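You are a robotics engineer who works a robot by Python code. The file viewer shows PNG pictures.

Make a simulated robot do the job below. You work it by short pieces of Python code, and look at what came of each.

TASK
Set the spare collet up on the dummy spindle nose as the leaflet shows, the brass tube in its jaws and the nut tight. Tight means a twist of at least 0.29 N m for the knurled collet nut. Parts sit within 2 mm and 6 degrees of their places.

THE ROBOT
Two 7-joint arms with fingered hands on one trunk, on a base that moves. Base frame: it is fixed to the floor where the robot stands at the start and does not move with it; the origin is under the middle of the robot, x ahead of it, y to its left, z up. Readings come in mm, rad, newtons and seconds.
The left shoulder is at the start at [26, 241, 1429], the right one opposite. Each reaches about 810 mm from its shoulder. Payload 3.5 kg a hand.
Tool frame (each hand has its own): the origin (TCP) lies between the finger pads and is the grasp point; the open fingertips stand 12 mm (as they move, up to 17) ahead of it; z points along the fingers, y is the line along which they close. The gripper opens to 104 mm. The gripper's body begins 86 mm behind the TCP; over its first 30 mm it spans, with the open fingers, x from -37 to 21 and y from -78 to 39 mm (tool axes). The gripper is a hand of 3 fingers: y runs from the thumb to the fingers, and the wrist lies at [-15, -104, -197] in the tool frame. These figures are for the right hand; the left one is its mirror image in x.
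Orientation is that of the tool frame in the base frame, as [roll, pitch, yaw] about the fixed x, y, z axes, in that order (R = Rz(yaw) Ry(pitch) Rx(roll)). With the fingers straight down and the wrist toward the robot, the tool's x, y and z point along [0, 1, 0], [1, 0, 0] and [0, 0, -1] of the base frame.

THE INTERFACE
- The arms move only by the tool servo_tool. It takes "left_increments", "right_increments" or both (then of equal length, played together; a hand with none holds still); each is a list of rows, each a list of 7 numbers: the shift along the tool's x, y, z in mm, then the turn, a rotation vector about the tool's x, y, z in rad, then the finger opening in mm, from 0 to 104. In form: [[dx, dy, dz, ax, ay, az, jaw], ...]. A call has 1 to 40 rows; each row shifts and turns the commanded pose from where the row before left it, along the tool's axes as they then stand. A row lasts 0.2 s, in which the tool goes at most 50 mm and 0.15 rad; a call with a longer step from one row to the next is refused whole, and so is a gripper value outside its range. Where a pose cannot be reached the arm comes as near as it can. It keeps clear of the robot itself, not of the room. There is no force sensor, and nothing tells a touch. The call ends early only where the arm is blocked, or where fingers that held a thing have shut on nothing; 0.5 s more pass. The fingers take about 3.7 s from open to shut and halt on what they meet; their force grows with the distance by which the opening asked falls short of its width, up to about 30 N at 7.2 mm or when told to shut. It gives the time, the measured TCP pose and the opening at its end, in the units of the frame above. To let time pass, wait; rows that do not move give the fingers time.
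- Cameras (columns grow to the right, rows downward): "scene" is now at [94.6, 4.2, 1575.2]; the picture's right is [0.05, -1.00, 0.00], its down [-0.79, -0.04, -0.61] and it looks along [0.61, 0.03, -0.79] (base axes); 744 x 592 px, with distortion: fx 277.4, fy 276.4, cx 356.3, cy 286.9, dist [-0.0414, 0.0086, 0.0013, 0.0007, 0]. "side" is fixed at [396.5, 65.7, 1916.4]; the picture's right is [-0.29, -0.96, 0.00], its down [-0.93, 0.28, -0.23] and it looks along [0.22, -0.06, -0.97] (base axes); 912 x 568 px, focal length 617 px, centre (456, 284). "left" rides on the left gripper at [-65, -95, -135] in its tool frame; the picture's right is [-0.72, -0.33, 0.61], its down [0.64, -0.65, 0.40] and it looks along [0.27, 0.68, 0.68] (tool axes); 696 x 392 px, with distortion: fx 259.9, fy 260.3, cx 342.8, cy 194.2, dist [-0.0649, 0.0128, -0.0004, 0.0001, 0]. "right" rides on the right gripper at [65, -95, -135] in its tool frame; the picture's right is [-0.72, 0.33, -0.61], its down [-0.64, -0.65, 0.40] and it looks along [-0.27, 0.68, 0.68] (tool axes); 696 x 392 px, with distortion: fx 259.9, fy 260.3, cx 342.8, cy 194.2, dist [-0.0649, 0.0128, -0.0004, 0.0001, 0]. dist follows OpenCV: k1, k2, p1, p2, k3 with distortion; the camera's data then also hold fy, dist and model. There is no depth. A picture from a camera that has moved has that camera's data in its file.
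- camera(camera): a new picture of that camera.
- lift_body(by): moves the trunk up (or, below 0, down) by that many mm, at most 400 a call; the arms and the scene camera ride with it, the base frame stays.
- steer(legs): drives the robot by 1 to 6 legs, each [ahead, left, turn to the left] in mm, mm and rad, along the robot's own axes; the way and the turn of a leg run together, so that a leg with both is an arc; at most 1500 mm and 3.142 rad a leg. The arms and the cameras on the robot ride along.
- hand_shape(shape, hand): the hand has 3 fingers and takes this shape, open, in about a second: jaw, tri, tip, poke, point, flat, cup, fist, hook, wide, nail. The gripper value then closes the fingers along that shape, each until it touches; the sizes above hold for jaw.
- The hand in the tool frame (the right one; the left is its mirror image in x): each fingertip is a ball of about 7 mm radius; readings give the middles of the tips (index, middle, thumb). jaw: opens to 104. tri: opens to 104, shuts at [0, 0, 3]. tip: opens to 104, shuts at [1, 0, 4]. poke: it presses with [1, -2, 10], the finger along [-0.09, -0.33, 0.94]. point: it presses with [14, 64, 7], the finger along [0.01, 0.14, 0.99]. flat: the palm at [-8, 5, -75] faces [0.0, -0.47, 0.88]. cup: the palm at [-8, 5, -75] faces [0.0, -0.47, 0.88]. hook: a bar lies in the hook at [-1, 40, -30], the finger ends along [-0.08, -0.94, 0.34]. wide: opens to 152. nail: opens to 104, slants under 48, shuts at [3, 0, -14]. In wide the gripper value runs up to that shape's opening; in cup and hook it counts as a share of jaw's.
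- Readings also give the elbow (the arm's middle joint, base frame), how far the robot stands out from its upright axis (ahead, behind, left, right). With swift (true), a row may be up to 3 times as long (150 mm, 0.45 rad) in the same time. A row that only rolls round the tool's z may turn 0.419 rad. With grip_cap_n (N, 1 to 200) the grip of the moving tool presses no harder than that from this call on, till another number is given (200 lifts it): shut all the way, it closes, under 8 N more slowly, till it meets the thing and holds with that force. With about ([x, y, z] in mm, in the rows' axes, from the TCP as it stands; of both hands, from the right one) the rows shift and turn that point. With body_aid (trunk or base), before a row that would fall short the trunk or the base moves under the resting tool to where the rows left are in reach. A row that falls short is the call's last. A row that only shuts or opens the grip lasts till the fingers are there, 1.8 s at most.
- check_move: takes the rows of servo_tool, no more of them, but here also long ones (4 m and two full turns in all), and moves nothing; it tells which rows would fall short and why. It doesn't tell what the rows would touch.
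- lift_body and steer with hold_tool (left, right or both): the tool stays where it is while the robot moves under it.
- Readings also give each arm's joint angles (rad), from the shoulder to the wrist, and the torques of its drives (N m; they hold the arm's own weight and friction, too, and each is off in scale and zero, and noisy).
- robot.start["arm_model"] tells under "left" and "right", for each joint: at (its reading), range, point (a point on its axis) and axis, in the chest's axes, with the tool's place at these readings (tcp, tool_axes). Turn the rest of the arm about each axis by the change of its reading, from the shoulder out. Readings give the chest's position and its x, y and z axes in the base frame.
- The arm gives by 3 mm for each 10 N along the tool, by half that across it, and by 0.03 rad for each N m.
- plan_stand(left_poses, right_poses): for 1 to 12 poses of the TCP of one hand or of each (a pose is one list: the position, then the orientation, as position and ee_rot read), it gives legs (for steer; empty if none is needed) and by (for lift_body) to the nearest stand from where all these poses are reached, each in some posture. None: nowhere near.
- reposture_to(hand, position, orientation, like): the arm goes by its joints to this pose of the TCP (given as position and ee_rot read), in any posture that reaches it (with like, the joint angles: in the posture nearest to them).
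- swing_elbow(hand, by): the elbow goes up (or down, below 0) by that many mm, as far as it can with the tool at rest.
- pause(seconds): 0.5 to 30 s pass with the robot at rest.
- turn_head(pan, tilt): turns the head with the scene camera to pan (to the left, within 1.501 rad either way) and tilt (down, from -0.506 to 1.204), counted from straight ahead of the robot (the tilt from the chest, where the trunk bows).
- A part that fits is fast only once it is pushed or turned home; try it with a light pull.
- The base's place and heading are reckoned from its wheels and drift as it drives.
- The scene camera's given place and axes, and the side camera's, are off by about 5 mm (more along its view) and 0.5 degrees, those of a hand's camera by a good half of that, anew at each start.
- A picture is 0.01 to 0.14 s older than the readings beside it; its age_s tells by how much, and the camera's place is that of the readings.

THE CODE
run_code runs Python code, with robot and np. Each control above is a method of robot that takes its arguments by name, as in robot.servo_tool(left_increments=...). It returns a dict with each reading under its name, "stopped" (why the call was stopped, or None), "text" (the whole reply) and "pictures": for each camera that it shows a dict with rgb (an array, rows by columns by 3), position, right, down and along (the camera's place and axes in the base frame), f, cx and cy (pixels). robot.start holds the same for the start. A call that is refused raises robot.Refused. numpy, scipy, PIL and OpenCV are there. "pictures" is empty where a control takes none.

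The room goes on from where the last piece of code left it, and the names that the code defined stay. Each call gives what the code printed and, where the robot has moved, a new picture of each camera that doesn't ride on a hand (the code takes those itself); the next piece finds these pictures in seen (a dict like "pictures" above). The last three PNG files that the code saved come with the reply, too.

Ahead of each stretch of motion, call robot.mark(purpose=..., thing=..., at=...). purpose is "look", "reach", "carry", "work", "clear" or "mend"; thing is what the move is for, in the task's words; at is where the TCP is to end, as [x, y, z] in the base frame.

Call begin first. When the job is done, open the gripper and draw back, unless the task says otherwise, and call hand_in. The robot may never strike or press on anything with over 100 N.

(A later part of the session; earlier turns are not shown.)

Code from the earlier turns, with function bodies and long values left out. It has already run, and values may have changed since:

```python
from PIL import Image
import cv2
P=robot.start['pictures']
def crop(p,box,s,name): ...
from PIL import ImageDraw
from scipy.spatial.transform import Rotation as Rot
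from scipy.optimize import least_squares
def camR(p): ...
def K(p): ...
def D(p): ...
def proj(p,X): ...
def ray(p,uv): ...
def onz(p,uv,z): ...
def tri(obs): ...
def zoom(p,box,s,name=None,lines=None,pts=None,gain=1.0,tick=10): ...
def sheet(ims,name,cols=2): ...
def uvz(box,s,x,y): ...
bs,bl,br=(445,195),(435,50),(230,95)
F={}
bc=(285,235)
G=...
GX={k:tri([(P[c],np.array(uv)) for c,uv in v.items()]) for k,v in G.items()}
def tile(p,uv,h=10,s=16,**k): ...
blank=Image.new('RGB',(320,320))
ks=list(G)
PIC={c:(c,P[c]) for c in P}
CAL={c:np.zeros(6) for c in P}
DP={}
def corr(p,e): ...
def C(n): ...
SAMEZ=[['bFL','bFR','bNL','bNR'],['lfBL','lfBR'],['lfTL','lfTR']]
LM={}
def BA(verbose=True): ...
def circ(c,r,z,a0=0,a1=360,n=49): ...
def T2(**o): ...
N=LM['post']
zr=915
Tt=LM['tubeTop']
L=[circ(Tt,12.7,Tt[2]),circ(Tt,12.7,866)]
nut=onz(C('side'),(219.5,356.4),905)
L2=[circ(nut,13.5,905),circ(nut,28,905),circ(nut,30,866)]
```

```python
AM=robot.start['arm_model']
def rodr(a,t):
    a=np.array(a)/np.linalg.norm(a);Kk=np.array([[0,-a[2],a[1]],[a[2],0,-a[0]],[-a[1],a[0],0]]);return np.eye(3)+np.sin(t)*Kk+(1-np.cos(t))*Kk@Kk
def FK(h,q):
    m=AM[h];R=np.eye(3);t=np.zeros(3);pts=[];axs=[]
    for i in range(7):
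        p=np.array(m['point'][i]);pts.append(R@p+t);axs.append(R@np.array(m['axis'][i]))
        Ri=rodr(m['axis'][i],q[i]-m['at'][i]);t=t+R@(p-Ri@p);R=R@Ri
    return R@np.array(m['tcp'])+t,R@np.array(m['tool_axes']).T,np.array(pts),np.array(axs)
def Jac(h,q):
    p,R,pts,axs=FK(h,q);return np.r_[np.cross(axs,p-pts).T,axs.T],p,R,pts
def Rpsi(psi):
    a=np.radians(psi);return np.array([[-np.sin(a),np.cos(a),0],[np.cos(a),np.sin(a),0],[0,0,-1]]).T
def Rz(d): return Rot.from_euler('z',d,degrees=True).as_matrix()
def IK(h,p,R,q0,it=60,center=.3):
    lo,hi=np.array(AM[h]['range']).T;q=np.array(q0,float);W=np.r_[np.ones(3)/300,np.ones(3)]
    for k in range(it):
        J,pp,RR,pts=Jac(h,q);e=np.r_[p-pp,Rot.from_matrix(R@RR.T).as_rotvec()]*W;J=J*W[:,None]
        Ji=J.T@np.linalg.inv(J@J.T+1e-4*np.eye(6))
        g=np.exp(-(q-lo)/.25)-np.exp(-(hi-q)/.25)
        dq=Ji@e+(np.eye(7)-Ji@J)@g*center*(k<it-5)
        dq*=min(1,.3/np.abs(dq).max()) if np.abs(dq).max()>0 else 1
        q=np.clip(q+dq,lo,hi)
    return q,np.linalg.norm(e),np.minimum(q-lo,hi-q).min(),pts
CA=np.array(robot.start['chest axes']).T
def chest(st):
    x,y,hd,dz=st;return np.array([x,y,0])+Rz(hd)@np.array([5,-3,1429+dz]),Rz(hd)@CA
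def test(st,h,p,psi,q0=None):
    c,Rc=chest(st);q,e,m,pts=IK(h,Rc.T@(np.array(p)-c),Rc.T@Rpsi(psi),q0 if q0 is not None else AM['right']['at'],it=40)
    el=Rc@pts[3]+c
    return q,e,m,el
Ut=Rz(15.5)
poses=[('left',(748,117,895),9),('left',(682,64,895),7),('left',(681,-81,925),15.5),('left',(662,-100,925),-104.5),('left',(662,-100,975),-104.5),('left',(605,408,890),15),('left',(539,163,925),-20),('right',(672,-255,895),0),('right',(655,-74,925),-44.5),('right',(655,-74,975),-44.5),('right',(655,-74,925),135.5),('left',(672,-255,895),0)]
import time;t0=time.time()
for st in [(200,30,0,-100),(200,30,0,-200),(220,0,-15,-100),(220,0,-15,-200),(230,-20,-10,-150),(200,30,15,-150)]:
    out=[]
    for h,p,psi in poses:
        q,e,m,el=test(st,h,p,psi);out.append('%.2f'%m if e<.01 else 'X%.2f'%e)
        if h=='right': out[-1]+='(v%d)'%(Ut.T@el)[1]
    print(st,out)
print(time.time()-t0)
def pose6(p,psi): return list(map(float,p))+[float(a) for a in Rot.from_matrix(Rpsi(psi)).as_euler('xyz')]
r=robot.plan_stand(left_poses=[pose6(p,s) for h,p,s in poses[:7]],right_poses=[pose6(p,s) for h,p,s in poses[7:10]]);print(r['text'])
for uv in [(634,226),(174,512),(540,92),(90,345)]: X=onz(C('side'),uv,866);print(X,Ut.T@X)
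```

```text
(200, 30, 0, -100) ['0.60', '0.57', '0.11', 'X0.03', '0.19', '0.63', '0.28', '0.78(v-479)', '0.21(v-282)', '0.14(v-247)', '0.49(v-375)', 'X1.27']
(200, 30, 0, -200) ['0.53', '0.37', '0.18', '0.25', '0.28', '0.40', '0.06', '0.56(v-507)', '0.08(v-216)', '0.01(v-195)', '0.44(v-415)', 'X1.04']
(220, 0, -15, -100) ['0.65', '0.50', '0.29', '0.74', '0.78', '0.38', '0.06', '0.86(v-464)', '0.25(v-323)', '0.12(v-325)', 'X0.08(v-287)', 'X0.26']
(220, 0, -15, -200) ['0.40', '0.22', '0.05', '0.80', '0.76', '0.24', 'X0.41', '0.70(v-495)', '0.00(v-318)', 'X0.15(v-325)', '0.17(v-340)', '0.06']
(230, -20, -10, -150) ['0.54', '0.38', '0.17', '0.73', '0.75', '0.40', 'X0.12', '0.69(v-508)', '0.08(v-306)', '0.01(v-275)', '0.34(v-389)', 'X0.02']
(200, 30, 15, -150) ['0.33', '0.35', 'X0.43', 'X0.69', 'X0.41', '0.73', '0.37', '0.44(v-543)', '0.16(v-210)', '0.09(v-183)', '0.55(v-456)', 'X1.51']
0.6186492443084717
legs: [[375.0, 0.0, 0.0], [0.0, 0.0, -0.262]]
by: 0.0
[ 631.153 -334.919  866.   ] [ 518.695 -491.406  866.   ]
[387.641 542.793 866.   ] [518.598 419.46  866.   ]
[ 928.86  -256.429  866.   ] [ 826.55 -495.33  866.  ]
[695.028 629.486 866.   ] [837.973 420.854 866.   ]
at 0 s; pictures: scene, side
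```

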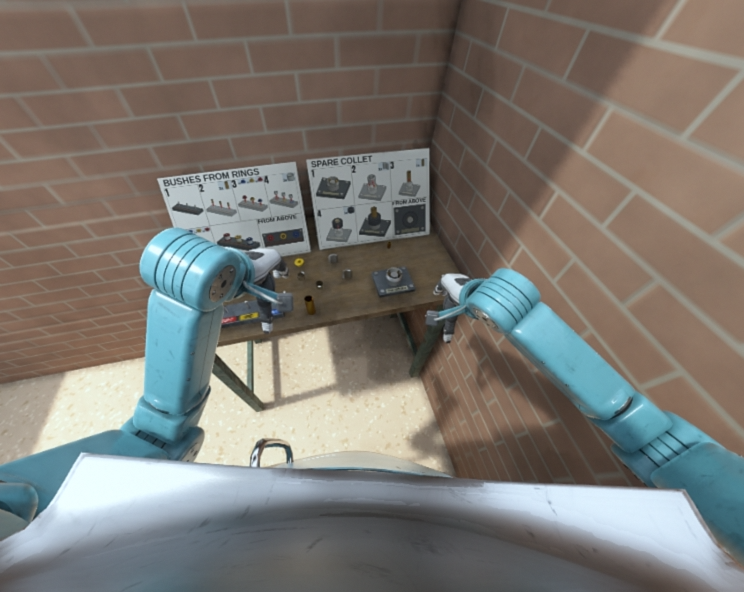

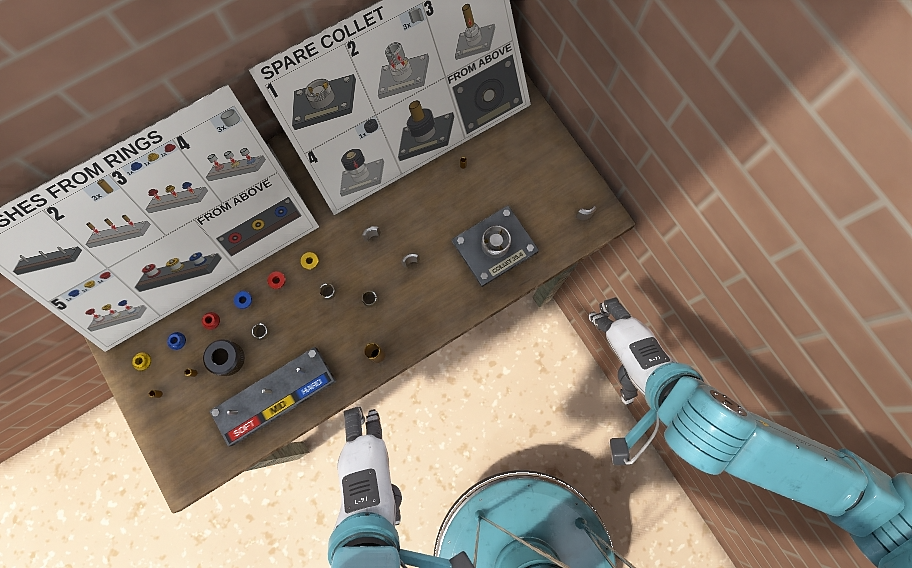

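```python
def samp(p,X,shape):
    uv=proj(p,X).astype(np.float32)
    return cv2.remap(p['rgb'],uv[:,0].reshape(shape),uv[:,1].reshape(shape),cv2.INTER_CUBIC)
uu,zz=np.meshgrid(np.arange(560,900,2.),np.arange(1250,950,-2.))
for v in range(-480,-600,-10):
    X=np.c_[uu.ravel(),np.full(uu.size,v),zz.ravel()]@Ut.T
    a,b=[samp(C(n),X,uu.shape).astype(float).mean(2) for n in('side','scene')]
    m=cv2.erode(((a>5)&(b>5)).astype(np.uint8),np.ones((21,21)))>0
    a=a-cv2.GaussianBlur(a,(0,0),6);b=b-cv2.GaussianBlur(b,(0,0),6)
    print(v,round(np.corrcoef(a[m],b[m])[0,1],2),end='; ')
print()
poses=[('left',(748,117,895),9),('left',(682,64,895),7),('left',(682,64,985),7),('left',(681,-81,925),15.5),('left',(681,-81,975),15.5),('left',(662,-100,925),-104.5),('left',(605,408,890),15),('left',(539,163,925),-45),('right',(672,-255,895),0),('right',(655,-74,925),-44.5),('right',(655,-74,975),-44.5)]
res=[]
for x in (150,190,230):
  for y in (30,80,130):
    for hd in (0,-10,-20,-30):
      for dz in (-40,-90,-140):
        st=(x,y,hd,dz)
        if (Ut.T@[x,y,0])[0]>250: continue
        ms=[];vs=[]
        for h,p,psi in poses:
            q,e,m,el=test(st,h,p,psi);ms.append(m if e<.01 else -e)
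            if h=='right': vs.append((Ut.T@el)[1])
        res.append((min(ms),st,np.round(ms,2),int(min(vs))))
res.sort(key=lambda r:-r[0])
for r in res[:14]: print(r[1:])
```

```text
-480 -0.11; -490 -0.34; -500 0.6; -510 0.38; -520 -0.33; -530 -0.14; -540 -0.01; -550 0.04; -560 0.04; -570 0.04; -580 0.01; -590 -0.07; 
((190, 80, -20, -40), array([0.77, 0.65, 0.38, 0.27, 0.33, 0.42, 0.59, 0.36, 0.71, 0.29, 0.33]), -364)
((230, 80, -20, -40), array([0.71, 0.58, 0.32, 0.3 , 0.31, 0.54, 0.5 , 0.27, 0.83, 0.37, 0.33]), -385)
((230, 30, -20, -40), array([0.75, 0.62, 0.34, 0.41, 0.27, 0.72, 0.54, 0.26, 0.77, 0.25, 0.28]), -418)
((230, 30, -10, -40), array([0.75, 0.67, 0.4 , 0.29, 0.32, 0.45, 0.63, 0.34, 0.96, 0.37, 0.23]), -446)
((150, 80, -20, -90), array([0.73, 0.58, 0.33, 0.3 , 0.34, 0.36, 0.53, 0.31, 0.65, 0.23, 0.28]), -354)
((190, 30, -10, -40), array([0.7 , 0.67, 0.48, 0.25, 0.3 , 0.2 , 0.74, 0.44, 0.87, 0.34, 0.31]), -427)
((230, 80, -30, -40), array([0.66, 0.54, 0.27, 0.36, 0.23, 0.81, 0.46, 0.2 , 0.6 , 0.21, 0.25]), -353)
((190, 80, -20, -90), array([0.64, 0.5 , 0.24, 0.33, 0.28, 0.54, 0.42, 0.2 , 0.78, 0.33, 0.3 ]), -381)
((190, 30, -20, -90), array([0.68, 0.53, 0.27, 0.35, 0.22, 0.71, 0.34, 0.18, 0.72, 0.21, 0.24]), -414)
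((150, 80, -20, -140), array([0.59, 0.44, 0.23, 0.34, 0.29, 0.49, 0.39, 0.18, 0.71, 0.28, 0.31]), -371)
((150, 30, -10, -140), array([0.7 , 0.54, 0.33, 0.3 , 0.33, 0.3 , 0.57, 0.29, 0.88, 0.29, 0.17]), -436)
((190, 30, -10, -90), array([0.74, 0.59, 0.34, 0.3 , 0.33, 0.41, 0.57, 0.29, 0.93, 0.31, 0.17]), -443)
((230, 80, -10, -90), array([0.63, 0.5 , 0.23, 0.16, 0.19, 0.33, 0.4 , 0.21, 0.91, 0.27, 0.16]), -429)
((190, 30, -20, -40), array([0.83, 0.68, 0.41, 0.43, 0.35, 0.64, 0.59, 0.34, 0.66, 0.15, 0.21]), -397)
at 0 s; pictures: none, as the robot has not moved
```

```python
print(test((1.7,3.3,0,0),'right',robot.start['right_position'],0),test((1.7,3.3,0,0),'left',robot.start['left_position'],0))
for st in [(225,75,-20,0),(225,75,-17,0),(210,75,-20,-40),(235,70,-18,0)]:
    ms=[];vs=[]
    for h,p,psi in poses:
        q,e,m,el=test(st,h,p,psi);ms.append(m if e<.01 else -e)
        if h=='right': vs.append((Ut.T@el)[1])
    print(st,np.round(ms,2),np.round(vs))
    print('   nut',[(psi,round(test(st,'left',(666,-85,920),psi)[2],2)) for psi in range(60,-151,-30)])
```

```text
(array([ 0.505,  0.646, -0.865,  2.112,  0.271, -1.502,  0.984]), np.float64(3.9184894939182743e-16), np.float64(0.4010917543272665), array([ 162.367, -404.38 , 1213.096])) (array([ 1.013,  0.857, -1.217,  2.424,  0.607, -1.674,  1.364]), np.float64(6.645546084019907e-16), np.float64(0.0896530499272008), array([ 214.995,  451.138, 1318.564]))
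(225, 75, -20, 0) [0.76 0.68 0.44 0.26 0.32 0.46 0.67 0.43 0.75 0.31 0.36] [-373. -262. -277.]
   nut [(60, np.float64(0.08)), (30, np.float64(0.11)), (0, np.float64(0.36)), (-30, np.float64(0.52)), (-60, np.float64(0.62)), (-90, np.float64(0.59)), (-120, np.float64(0.37)), (-150, np.float64(0.28))]
(225, 75, -17, 0) [0.71 0.64 0.46 0.19 0.27 0.34 0.68 0.45 0.81 0.36 0.4 ] [-383. -268. -279.]
   nut [(60, np.float64(0.08)), (30, np.float64(0.0)), (0, np.float64(0.3)), (-30, np.float64(0.47)), (-60, np.float64(0.56)), (-90, np.float64(0.51)), (-120, np.float64(0.0)), (-150, np.float64(0.24))]
(210, 75, -20, -40) [0.75 0.62 0.35 0.31 0.35 0.52 0.55 0.31 0.77 0.32 0.35] [-379. -270. -283.]
   nut [(60, np.float64(0.08)), (30, np.float64(0.18)), (0, np.float64(0.4)), (-30, np.float64(0.56)), (-60, np.float64(0.66)), (-90, np.float64(0.63)), (-120, np.float64(0.39)), (-150, np.float64(0.28))]
(235, 70, -18, 0) [0.74 0.66 0.44 0.25 0.3  0.45 0.66 0.42 0.82 0.35 0.38] [-388. -272. -282.]
   nut [(60, np.float64(0.0)), (30, np.float64(0.1)), (0, np.float64(0.34)), (-30, np.float64(0.51)), (-60, np.float64(0.6)), (-90, np.float64(0.58)), (-120, np.float64(0.13)), (-150, np.float64(0.25))]
at 0 s; pictures: none, as the robot has not moved
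```

```python
robot.mark(purpose="reach",thing="the collet jaws on the bench",at=[629,100,1170])
S=robot.steer(legs=[[204,106,-0.352]]);print(S['text'])
def snap(c,n):
    global S
    r=robot.camera(camera=c);PIC[n]=(c,r['pictures'][c]);RD[n]={k:v for k,v in r.items() if k!='pictures'};return r
RD={}
for c in('left','right','scene','side'): r=snap(c,c+'1')
print(r['text'])
zoom(C('left1'),(0,0,696,392),2,'a.png',tick=50);zoom(C('right1'),(0,0,696,392),2,'b.png',tick=50)
```

```text
time_s: 2.3
left_position: [623.6, 89.0, 1170.5]
left_ee_rot: [-3.142, 0.0, 1.212]
left_finger_gap: 103.8
left_shape: jaw
left_fingertips: [[-5.8, 57.6, 3.2], [11.5, 58.7, 3.5], [0.4, -58.4, 1.7]]
left_joint angles: [0.279, 0.166, -0.347, 2.421, 0.017, -2.005, 0.391]
left_joint torques: [7.08, -0.69, 1.93, 3.25, -0.1, 0.65, -0.05]
left_elbow: [436.2, 282.6, 1147.0]
right_position: [553.5, -235.8, 1075.9]
right_ee_rot: [3.141, 0.001, 1.213]
right_finger_gap: 103.6
right_shape: jaw
right_fingertips: [[6.0, 58.1, 3.8], [-10.9, 58.9, 4.2], [-0.5, -59.7, 2.9]]
right_joint angles: [0.394, 0.552, -0.714, 2.108, 0.211, -1.536, 0.845]
right_joint torques: [8.75, 1.66, 4.22, 3.66, -0.41, 0.54, 0.02]
right_elbow: [218.5, -343.1, 1190.6]
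trunk travel left (down, up): [-523.0, 231.0]
robot x, y, heading: [218.3, 64.4, -0.359]
stands out: [498.0, 240.0, 343.0, 457.0]
chest position: [220.7, 64.1, 1429.5]
chest axes: [[0.9364, -0.3504, -0.0166], [0.3505, 0.9366, 0.0002], [0.0155, -0.0061, 0.9999]]
head pan, tilt: [0.054, 0.916]
taken
at 2 s; pictures: scene, side, a.png, b.png
```

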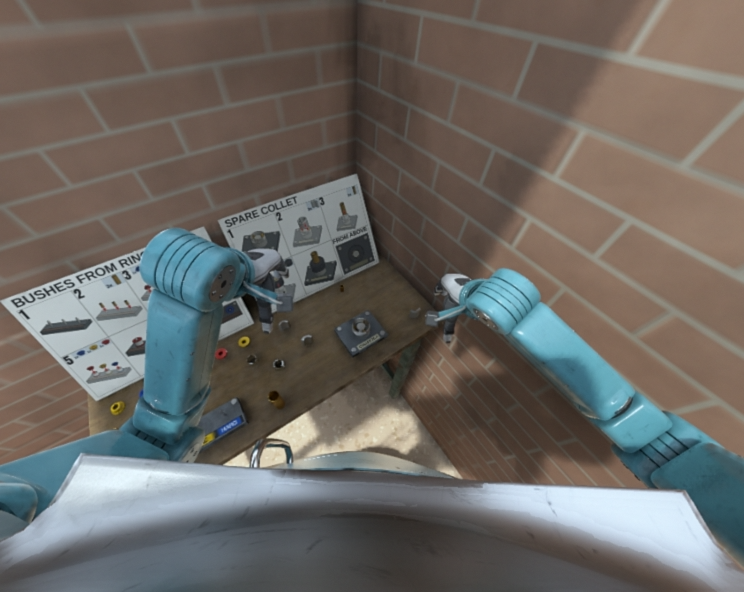

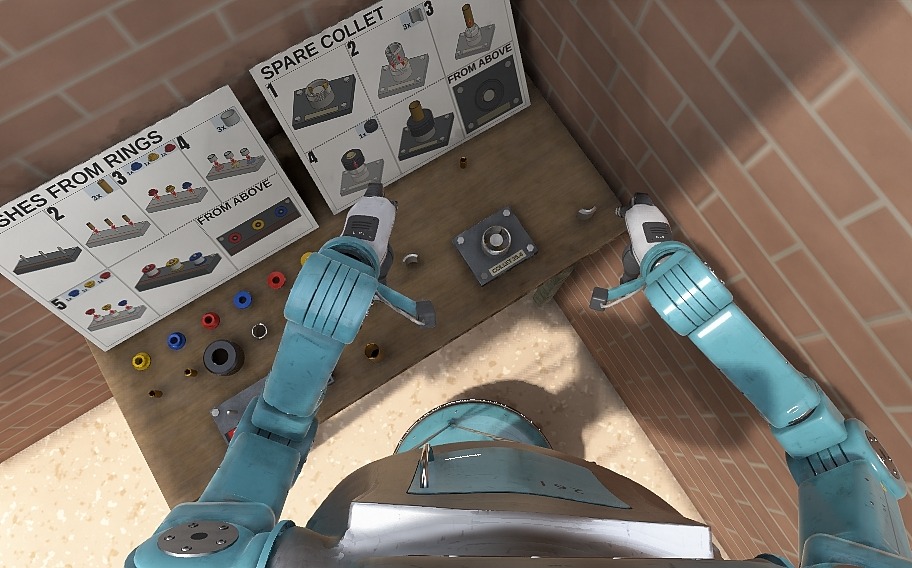

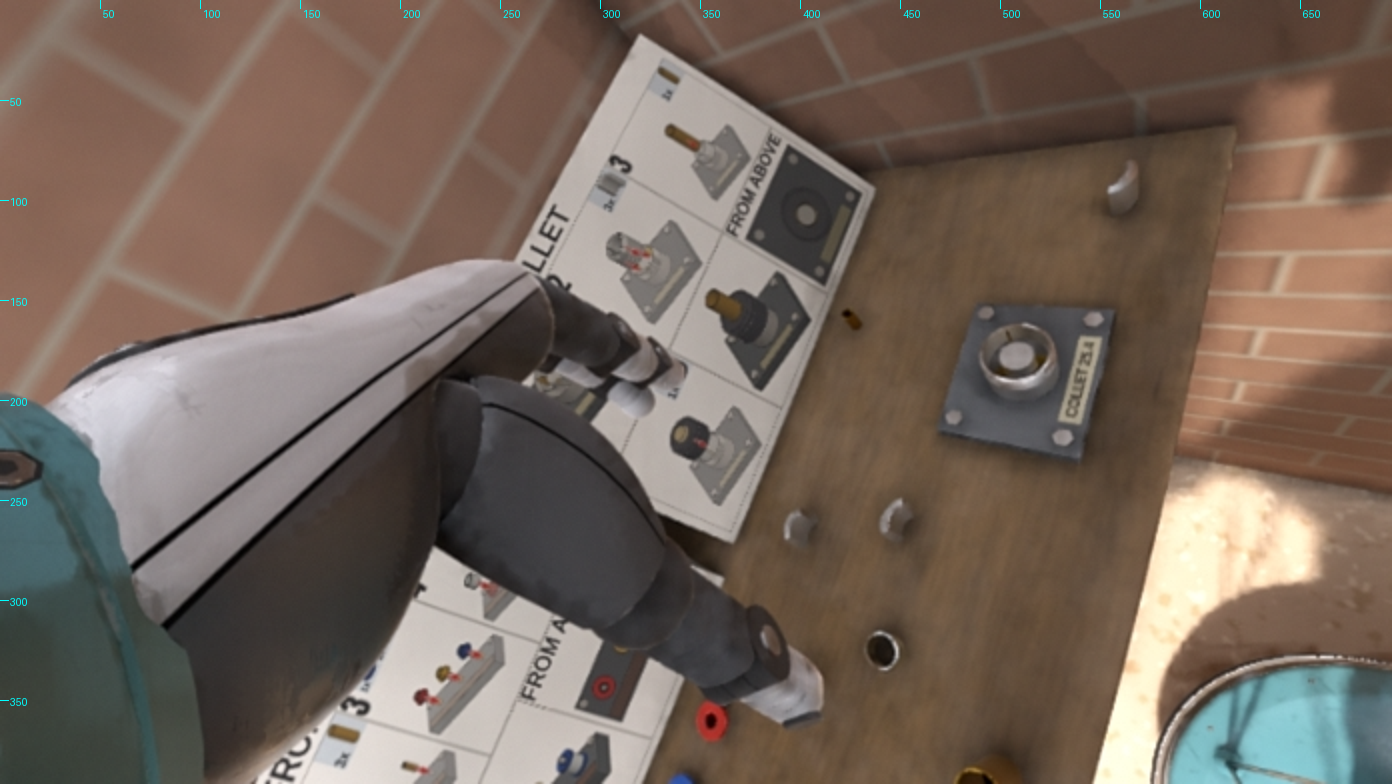

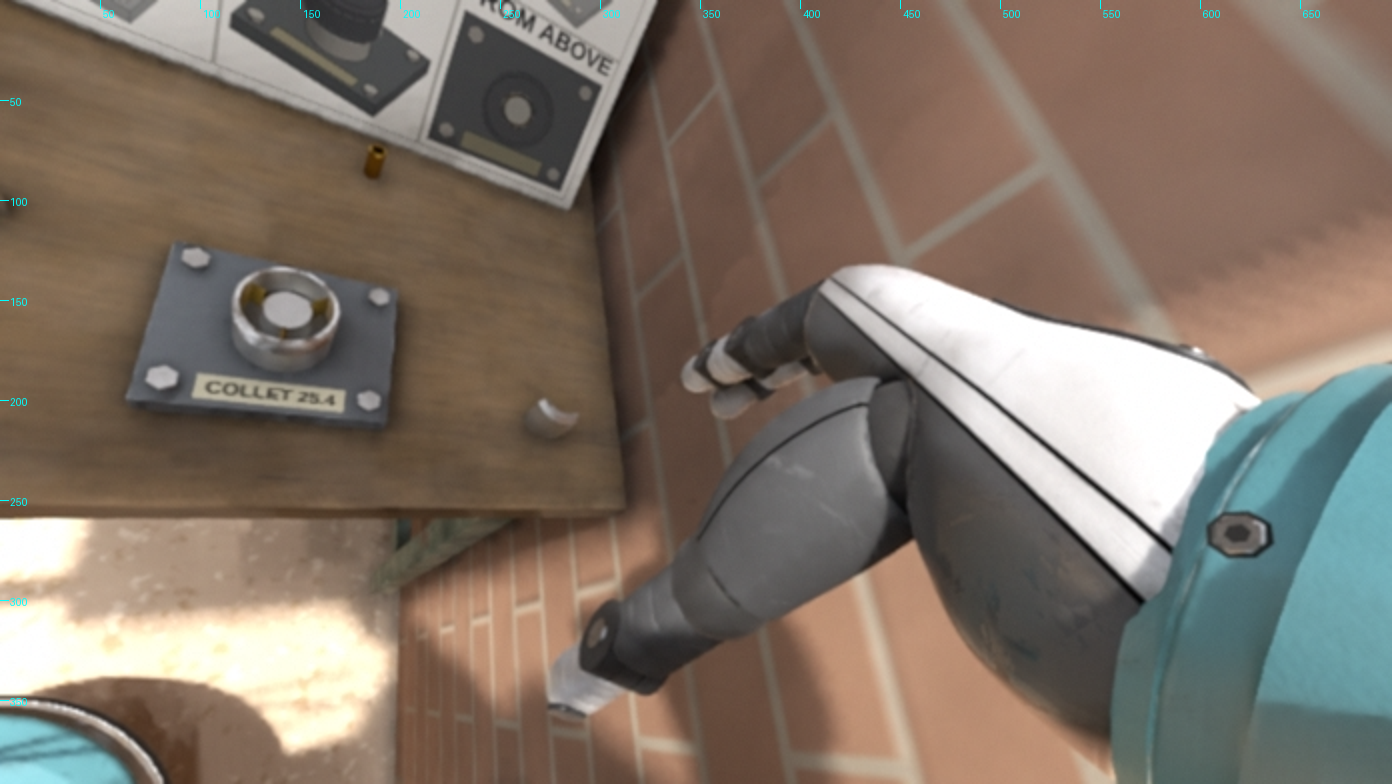

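```python
print(PIC['side1'][1]['position'],PIC['side1'][1]['right'])
DR=np.zeros(3) # drift of pre-drive frame
OLD={'left','right','scene'}
def drift(p,d):
    q=dict(p);R=Rot.from_euler('z',d[2]).as_matrix();c=np.array([218,64,0])
    q['position']=R@(p['position']-c)+c+[d[0],d[1],0]
    for k in('right','down','along'): q[k]=R@p[k]
    return q
def Cx(n,cal,dp,dr):
    c,p=PIC[n];q=corr(p,cal[c]+dp.get(n,np.zeros(6)))
    return drift(q,dr) if (n in OLD or c=='side') else q
def C(n): return Cx(n,CAL,DP,DR)
SIG={}
def BA(verbose=True):
    global DR
    cams=list(CAL); ks=[k for k in F if len(F[k])>1]; pics=sorted({n for k in ks for n in F[k] if PIC[n][0]!='side'})
    X0=[tri([(C(n),np.array(uv)) for n,uv in F[k].items()])[0] for k in ks]
    x0=np.r_[np.concatenate([CAL[c] for c in cams]),np.concatenate([DP.get(n,np.zeros(6)) for n in pics]),np.ravel(X0),DR]
    def un(x):
        return ({c:x[6*i:6*i+6] for i,c in enumerate(cams)},{n:x[6*(4+i):6*(5+i)] for i,n in enumerate(pics)},dict(zip(ks,x[6*(4+len(pics)):-3].reshape(-1,3))),x[-3:])
    alln=sorted({n for k in ks for n in F[k]})
    def res(x):
        cal,dp,X,dr=un(x); r=[]
        for n in alln:
            q=Cx(n,cal,dp,dr); kk=[k for k in ks if n in F[k]]
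            r+=list(((proj(q,[X[k] for k in kk])-np.array([F[k][n] for k in kk]))/np.array([[SIG.get(k,.5 if k[:2]=='lf' else .25)] for k in kk])).ravel())
        for c in cams:
            s=1 if c in('side','scene') else .6
            r+=list(cal[c]/(s*np.array([3.5,3.5,6,.006,.006,.006])))
        for n in pics: r+=list(dp[n]/np.array([.3,.3,.3,.0008,.0008,.0008]))
        r+=list(dr/[4,4,.008])
        for g in SAMEZ:
            z=np.array([X[k][2] for k in g if k in X]); r+=list((z-z.mean())/.1)
        return np.array(r)
    s=least_squares(res,x0,x_scale='jac',loss='soft_l1',f_scale=2,max_nfev=15)
    cal,dp,X,DR=un(s.x); CAL.update(cal); DP.update(dp); LM.update(X)
    sd=un(np.sqrt(np.diag(np.linalg.inv(s.jac.T@s.jac))))
    if verbose:
        print('cost',s.cost,len(s.fun)-len(s.x),'drift',DR)
        for c in cams: print(c,cal[c][:3],np.degrees(cal[c][3:]),'sd',sd[0][c][:3].round(1),np.degrees(sd[0][c][3:]).round(2))
        for k in ks: print(k,X[k].round(1),'sd',sd[2][k].round(1),'maxres %.2f'%max(np.abs(proj(C(n),X[k])[0]-uv).max() for n,uv in F[k].items()))
def rect(p,c,h=12,st=.25):
    g=np.arange(-h,h+1e-6,st);yy,xx=np.meshgrid(-g,-g)
    X=np.c_[c[0]+xx.ravel(),c[1]+yy.ravel(),np.full(xx.size,c[2])]
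    return samp(p,X,xx.shape),X.reshape(xx.shape+(3,))
from scipy import ndimage as ndi
def discfit(p,c,r,search=8):
    im,X=rect(p,c,h=r+search+3);g=im.astype(float)[...,0]
    k=np.arange(-int((r+2)*4),int((r+2)*4)+1)*.25;rr=np.hypot(*np.meshgrid(k,k))
    ker=-(rr-r)*np.exp(-(rr-r)**2/(2*1.0**2));ker[ker<0]*=ker[ker>0].sum()/-ker[ker<0].sum()
    s=cv2.filter2D(g,-1,ker);m=len(k)//2;s[:m]=s[-m:]=s[:,:m]=s[:,-m:]=-1e9
    i,j=np.unravel_index(s.argmax(),s.shape);return proj(p,X[i,j])[0],X[i,j]-c
RAD={'bFL':5.6,'bFR':5.6,'bNL':5.6,'bNR':5.6,'post':11,'bolt2':5.6}
def auto(n,ks=('bFL','bFR','bNL','bNR','post'),search=8):
    T=[]
    for k in ks:
        uv,d=discfit(C(n),LM[k],RAD[k],search);F[k][n]=uv;print(n,k,uv.round(1),d[:2]);T.append(tile(C(n),uv,h=14,s=9))
    return T
T=auto('left1')+auto('right1')+auto('scene1')
X0={'lfBL':{'left1':(366.5,271.5)},'lfBR':{'left1':(437.5,94),'right1':(284.5,104.5),'scene1':(379,261)},'lfTR':{'left1':(319.5,16.5),'scene1':(356.5,173.5)},'ring1':{'left1':(441,325),'scene1':(278.5,363)},'tubeTop':{'scene1':(273,395.5)},'yel':{'scene1':(243.5,341.5)}}
for k,v in X0.items():
    for n,uv in v.items(): T.append(tile(C(n),uv,h=14,s=9)); print(k,n,proj(C(n),LM[k]))
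sheet(T,'a.png',5)
zoom(C('right1'),(105,122,180,192),15,'b.png',gain=1.3)
sheet([zoom(C('right1'),(255,188,295,228),16,gain=1.3),zoom(C('left1'),(541,73,581,113),16,gain=1.3),zoom(C('left1'),(380,243,420,283),16,gain=1.3),zoom(C('left1'),(428,240,468,280),16,gain=1.3)],'c.png')
```

```text
[ 396.5   65.7 1916.4] [-0.286 -0.958  0.   ]
left1 bFL [476.3 208.3] [-1.4 -4.4]
left1 bFR [492.7 155.9] [-1.65 -5.65]
left1 bNL [530.9 218.2] [-1.65 -4.4 ]
left1 bNR [546.4 159.2] [-2.15 -4.9 ]
left1 post [507.7 177.4] [-1.5  -4.75]
right1 bFL [ 97.4 128.2] [-3.4 -3.9]
right1 bFR [189.4 147.9] [-3.65 -4.65]
right1 bNL [ 80.7 188. ] [-3.65 -3.65]
right1 bNR [184.  199.8] [-3.9  -4.15]
right1 post [143.7 154.5] [-3.25 -3.75]
scene1 bFL [338.8 328.3] [-3.9 -3.9]
scene1 bFR [366.8 312.9] [-4.4  -4.15]
scene1 bNL [353.1 349.1] [-4.15 -3.15]
scene1 bNR [381.9 332.3] [-5.15 -3.4 ]
scene1 post [360.5 325.9] [-4.   -3.75]
lfBL left1 [[365.216 273.894]]
lfBR left1 [[436.035  96.779]]
lfBR right1 [[281.957 102.967]]
lfBR scene1 [[377.45  261.525]]
lfTR left1 [[317.915  18.884]]
lfTR scene1 [[354.749 172.325]]
ring1 left1 [[438.181 327.048]]
ring1 scene1 [[276.155 362.654]]
tubeTop scene1 [[271.048 394.302]]
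yel scene1 [[241.988 340.604]]
at 2 s; pictures: a.png, b.png, c.png
```

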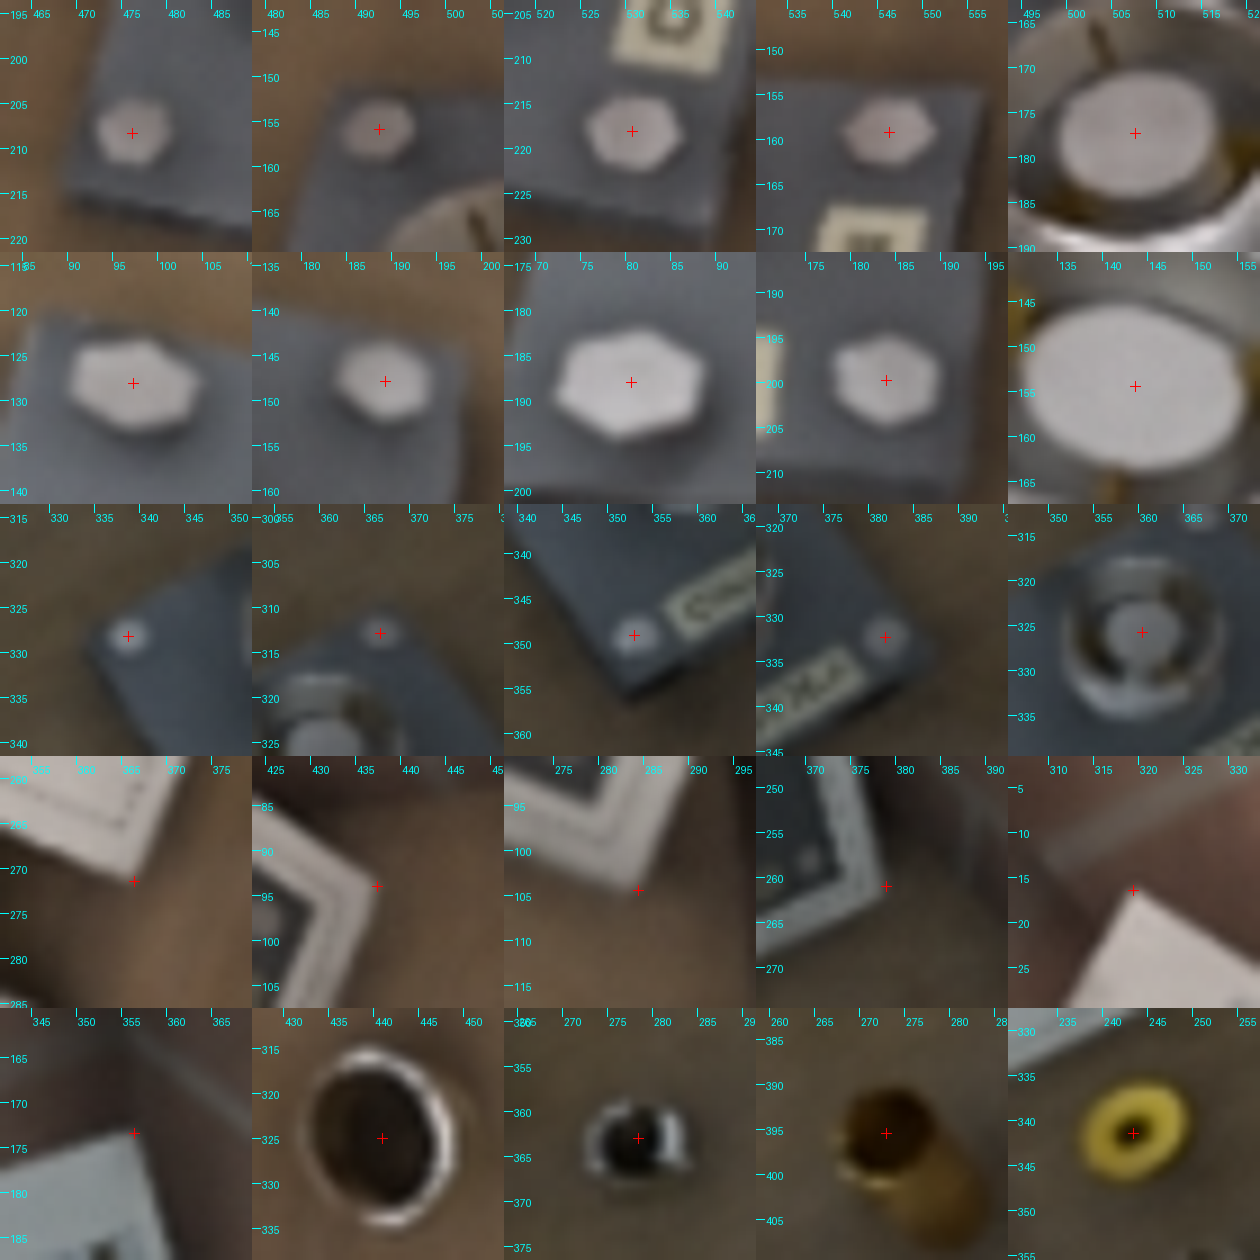

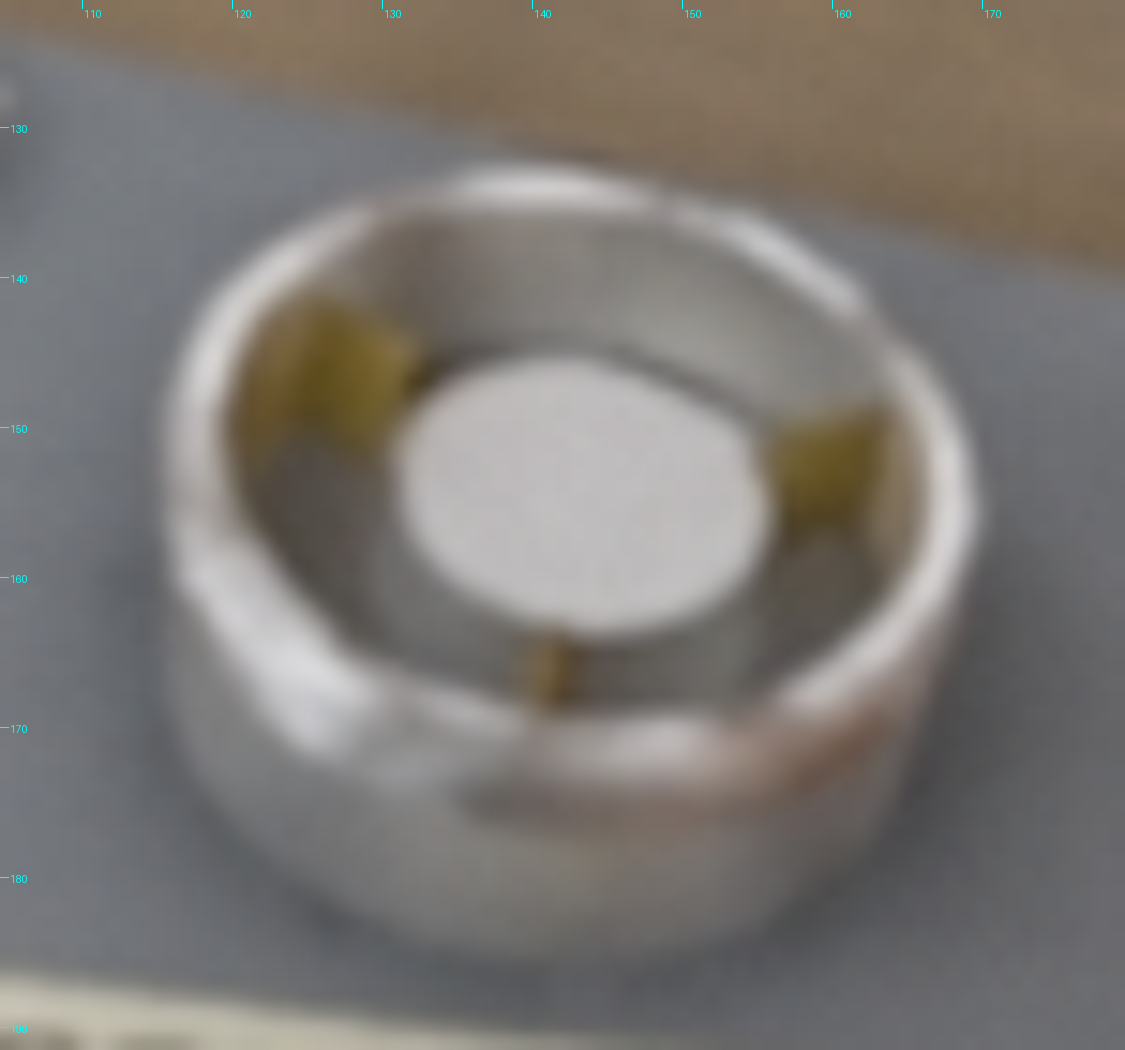

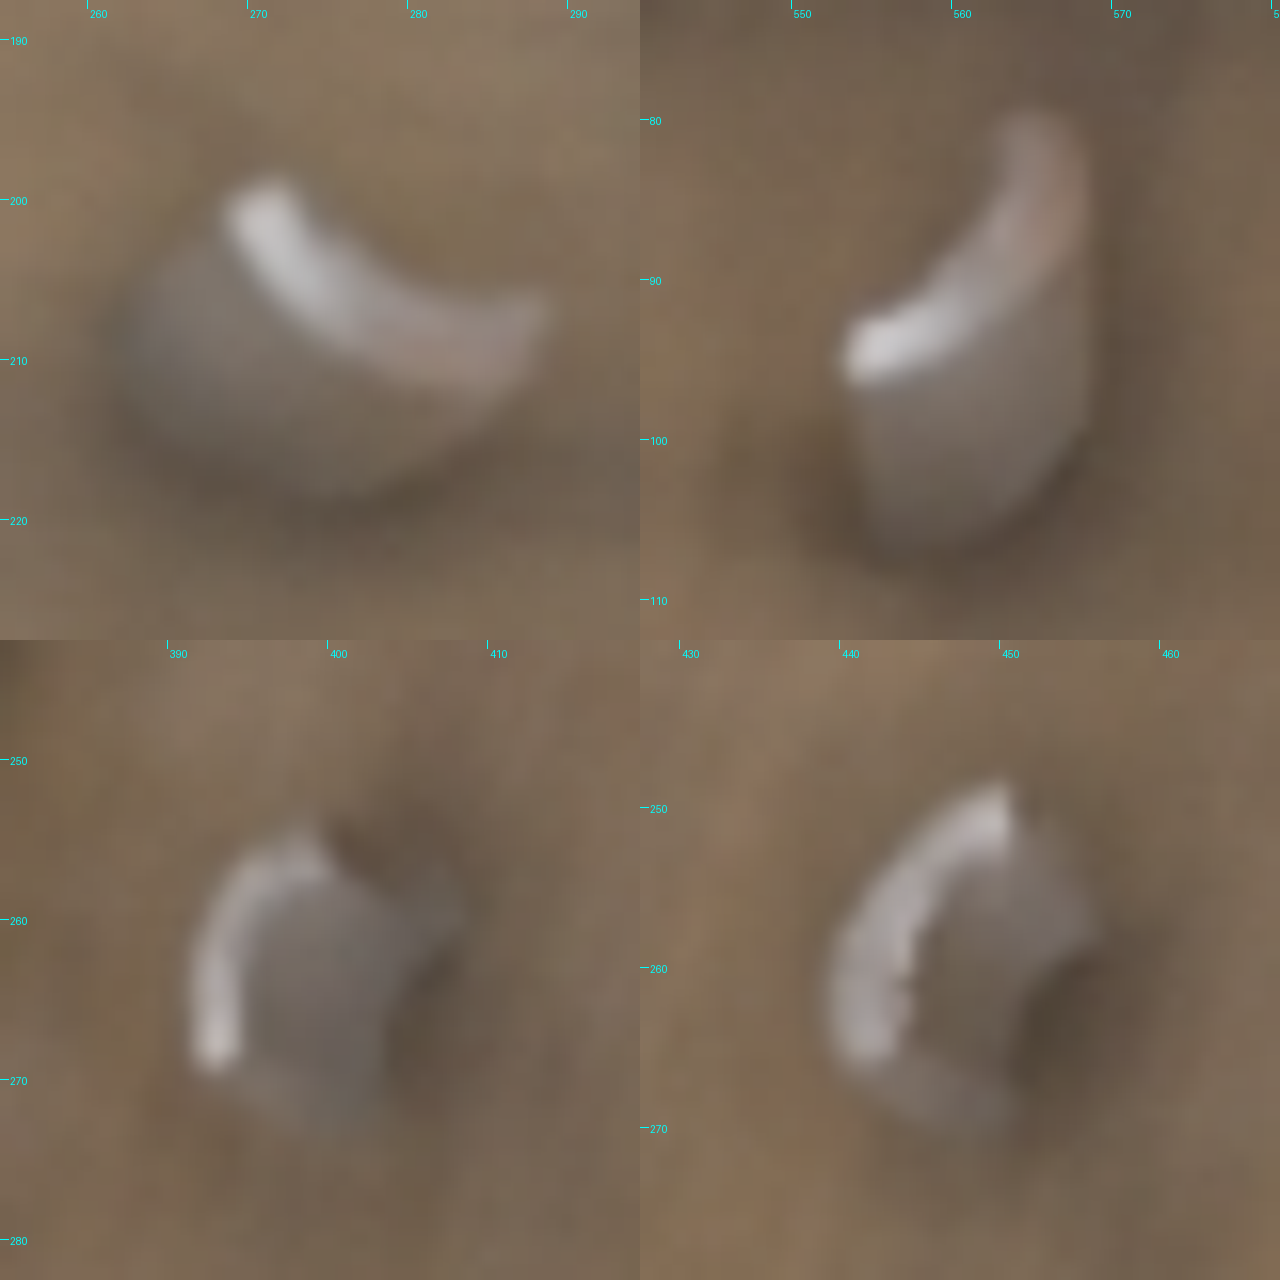

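```python
X0={'lfBL':{'left1':(366.2,271.7)},'lfBR':{'left1':(437.5,93.7),'right1':(283.9,104.8),'scene1':(379,261.7)},'lfTR':{'left1':(319.2,16.3),'scene1':(356.6,172.7)},'ring1':{'left1':(440.7,324.9),'scene1':(278.1,363)},'tubeTop':{'scene1':(273.1,395.4)},'yel':{'scene1':(243.5,341.3)}}
for k,v in X0.items(): F[k].update(v)
BA()
def jawlines(c,a,z0,H=35,ri=12.8,ro=18.8,half=53,ch=3,R=np.eye(3)):
    o=np.zeros(2)
    L=[circ(o,ri,H,a-half,a+half,13),circ(o,ro-ch,H,a-half,a+half,13),circ(o,ro,H-ch,a-half,a+half,13),circ(o,ri,0,a-half,a+half,13),circ(o,ro,0,a-half,a+half,13)]
    for e in(0,-1): L.append(np.array([L[i][e] for i in(0,1,2,4,3,0)]))
    return [l@R.T+[c[0],c[1],z0] for l in L]
def rtile(n,c,h=24,s=2,lines=(),gain=1.3):
    im,X=rect(C(n),c,h=h,st=.25);im=(255*(im/255.)**(1/gain)).astype(np.uint8);im=Image.fromarray(im).resize((im.shape[1]*s,)*2,Image.BICUBIC);d=ImageDraw.Draw(im)
    T=lambda p:((c[1]+h-p[1])*4*s+s/2,(c[0]+h-p[0])*4*s+s/2)
    for x in range(int(c[0]-h)//10*10+10,int(c[0]+h),10): y=T((x,0))[1];d.line([(0,y),(8,y)],fill='cyan');d.text((10,y-5),str(x),fill='cyan')
    for y in range(int(c[1]-h)//10*10+10,int(c[1]+h),10): x=T((0,y))[0];d.line([(x,0),(x,8)],fill='cyan');d.text((x-8,10),str(y),fill='cyan')
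    for L in lines: d.line([T(p) for p in L],fill=(0,255,0))
    d.text((5,im.height-14),n,fill='yellow');return im
zt=LM['lfBL'][2];print(zt)
sheet([rtile(n,(*c,zt+34)) for c in((742,113),(676,60),(668,-258)) for n in('side','left1','left','right1' if c[1]<0 else 'right')],'a.png',4)
```

```text
cost 23.30037959648771 109 drift [-1.742 -2.091 -0.003]
scene [-0.548  0.623 -1.344] [0.183 0.092 0.065] sd [2.2 2.3 3. ] [0.16 0.16 0.14]
right [ 0.294 -1.169 -2.915] [0.006 0.118 0.072] sd [1.6 1.7 2.8] [0.15 0.13 0.14]
left [-0.978  1.163  4.54 ] [-0.097  0.042  0.132] sd [1.6 1.6 2.6] [0.13 0.14 0.12]
side [-0.015  2.115 -3.249] [-0.523 -0.075 -0.051] sd [2.7 3.1 4.4] [0.2  0.17 0.15]
bFL [687.  -31.5 883.8] sd [3.  1.7 4.5] maxres 0.17
bFR [ 712.  -123.7  883.8] sd [3.1 2.  4.5] maxres 0.16
bNL [614.  -51.6 883.8] sd [2.5 1.7 4.5] maxres 0.15
bNR [ 639.  -143.5  883.8] sd [2.7 2.  4.5] maxres 0.27
post [663.2 -87.8 907.8] sd [2.8 1.8 4.4] maxres 0.17
tubeTop [537.2 161.4 935.2] sd [2.2 2.1 4.1] maxres 0.26
yel [729.1 231.5 879.2] sd [3.5 2.7 4.9] maxres 0.20
ring1 [633.6 147.9 884.6] sd [2.7 2.1 4.6] maxres 0.37
lfBL [802.2 171.  867.5] sd [4.  2.5 5. ] maxres 0.53
lfBR [ 906.3 -235.5  867.5] sd [4.8 2.8 5. ] maxres 0.76
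lfTL [ 944.   206.8 1131.1] sd [4.7 2.6 3.2] maxres 0.15
lfTR [1047.3 -197.8 1131.1] sd [6.  2.7 3.2] maxres 0.21
bolt2 [568.6 263.2 890.6] sd [2.5 2.8 4.8] maxres 0.09
867.513416471789
at 2 s; pictures: a.png
```

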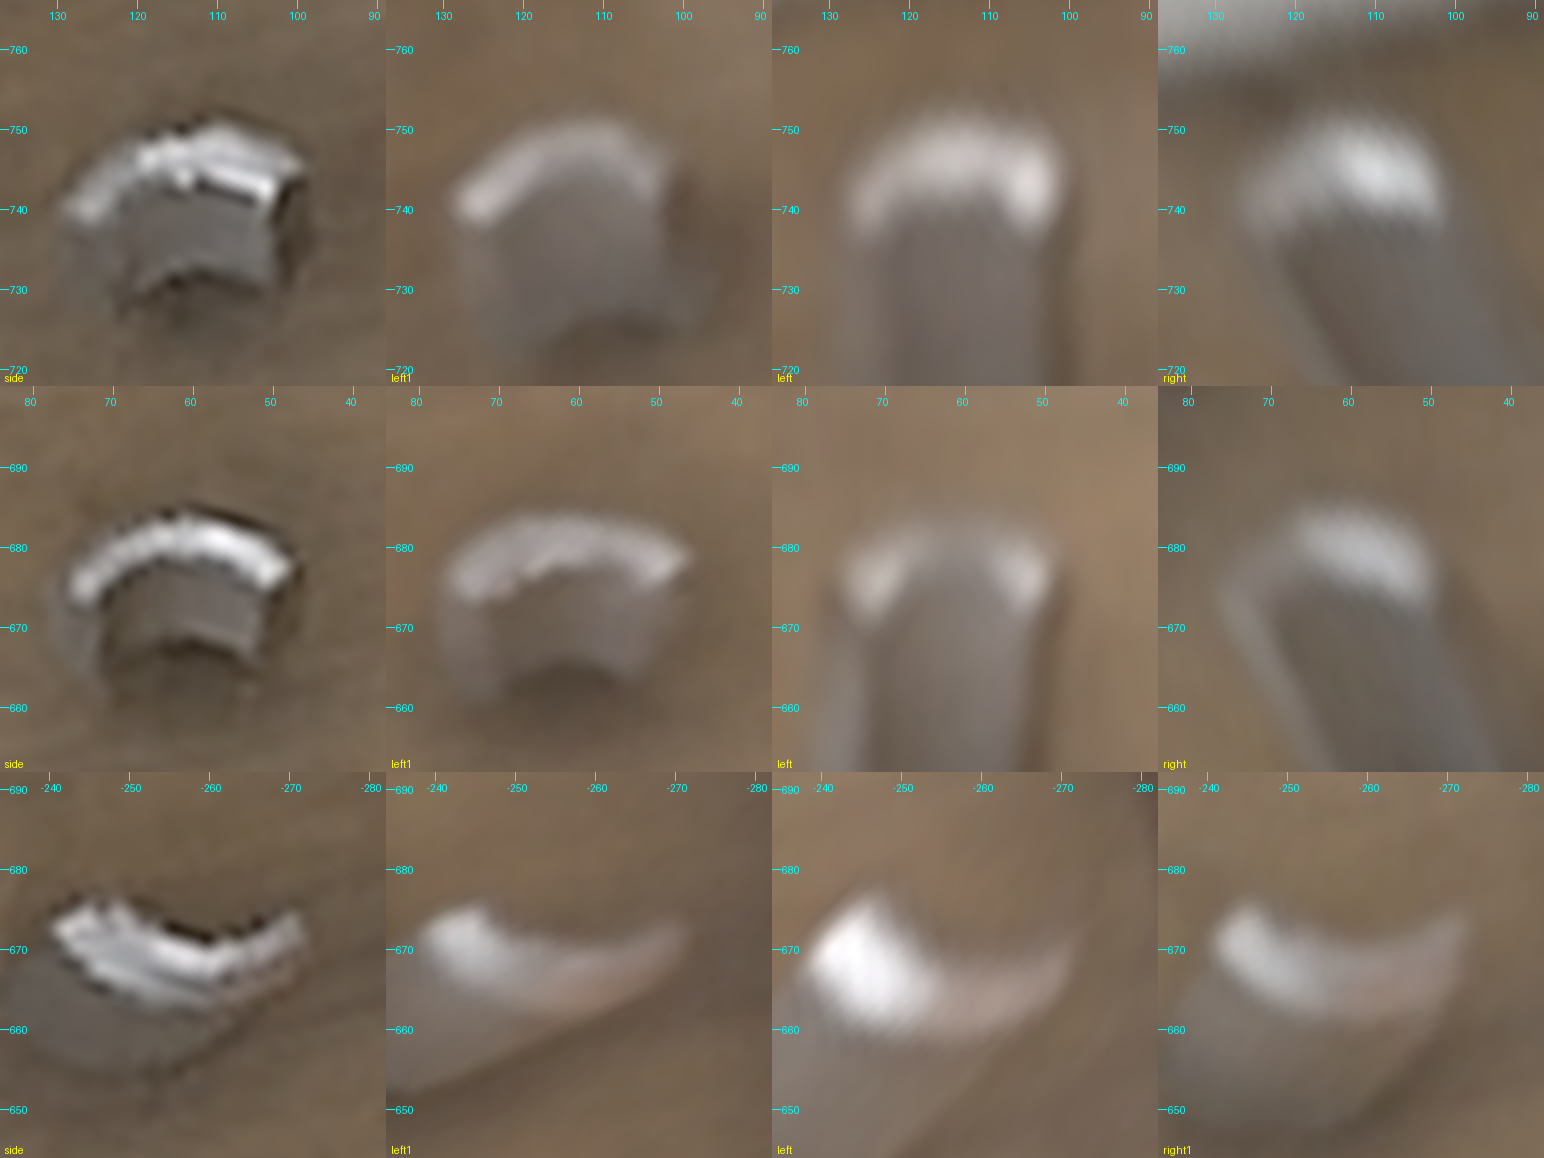

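```python
from scipy.interpolate import PchipInterpolator
def meas(h,r=None):
    r=r or S;return np.array(r[h+'_position'],float),Rot.from_euler('xyz',r[h+'_ee_rot']).as_matrix()
def psi_of(R): return np.degrees(np.arctan2(R[1,1],R[0,1]))
S=r
CMD={h:[*meas(h),104.] for h in('left','right')}
def plan(h,wps,n=None,v=32,w=.11,gfrac=1.):
    """wps: list of (pos,R,gap); smooth path through them from the commanded pose"""
    p0,R0,g0=CMD[h];ps=[p0];rv=[np.zeros(3)];gs=[g0];s=[0]
    for p,R,g in wps:
        R=Rpsi(R) if np.isscalar(R) else R
        ps.append(np.array(p,float));rv.append(Rot.from_matrix(R@R0.T).as_rotvec());gs.append(g)
        s.append(s[-1]+max(np.linalg.norm(ps[-1]-ps[-2])/v,np.linalg.norm(rv[-1]-rv[-2])/w,1e-3))
    f=PchipInterpolator(s,np.c_[ps,rv,gs]);n=n or max(1,int(np.ceil(s[-1]*1.25)))
    t=np.linspace(0,1,n+1);t=.5*t+.5*(3*t**2-2*t**3);Q=f(t*s[-1]);rows=[];p,R=p0,R0
    for q in Q[1:]:
        Rn=Rot.from_rotvec(q[3:6]).as_matrix()@R0
        rows.append([float(a) for a in np.r_[R.T@(q[:3]-p),Rot.from_matrix(R.T@Rn).as_rotvec(),np.clip(q[6],0,104)]]);p,R=q[:3],Rn
    return rows
def adv(h,rows):
    p,R,g=CMD[h]
    for r in rows: p=p+R@r[:3];R=R@Rot.from_rotvec(r[3:6]).as_matrix();g=r[6]
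    CMD[h]=[p,R,g]
LOG=[]
def status(h):
    p,R=meas(h);print(h,'t',S['time_s'],'pos',p,'psi %.1f'%psi_of(R),'z',R[:,2],'err',(p-CMD[h][0]).round(1),np.degrees(Rot.from_matrix(R@CMD[h][1].T).as_rotvec()).round(2),'gap',S[h+'_finger_gap'],'\n  tips',S[h+'_fingertips'],'q',S[h+'_joint angles'],'\n  tau',S[h+'_joint torques'],'elbow',S[h+'_elbow'],'chest',S['chest position'])
def run(**k):
    global S
    a={(h+'_increments' if h in CMD else h):v for h,v in k.items()}
    S=robot.servo_tool(**a);LOG.append({x:y for x,y in S.items() if x!='pictures'})
    for h in k:
        if h in CMD: adv(h,k[h]);status(h)
    if S['stopped']: print('STOPPED',S['stopped'],S['text'][-400:])
    return not S['stopped']
def chk(**k): print(robot.check_move(**{h+'_increments':v for h,v in k.items()})['text'][-500:])
rows=plan('left',[((679,62,945),7,26)],n=14)
chk(left=rows)
robot.mark(purpose="reach",thing="first collet jaw",at=[679,62,945])
run(left=rows);print(S['pictures'].keys(),S['text'][-200:])
snap('left','left2');snap('right','right2')
zoom(C('left2'),(0,0,696,392),2,'a.png',tick=50);zoom(C('right2'),(0,0,696,392),2,'b.png',tick=50)
```

```text
Traceback (most recent call last):
  File "code14", line 7, in <module>
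    CMD={h:[*meas(h),104.] for h in('left','right')}
             ~~~~^^^
  File "code14", line 4, in meas
    r=r or S;return np.array(r[h+'_position'],float),Rot.from_euler('xyz',r[h+'_ee_rot']).as_matrix()
                             ~^^^^^^^^^^^^^^^
KeyError: 'left_position'
at 2 s; pictures: none, as the robot has not moved
```

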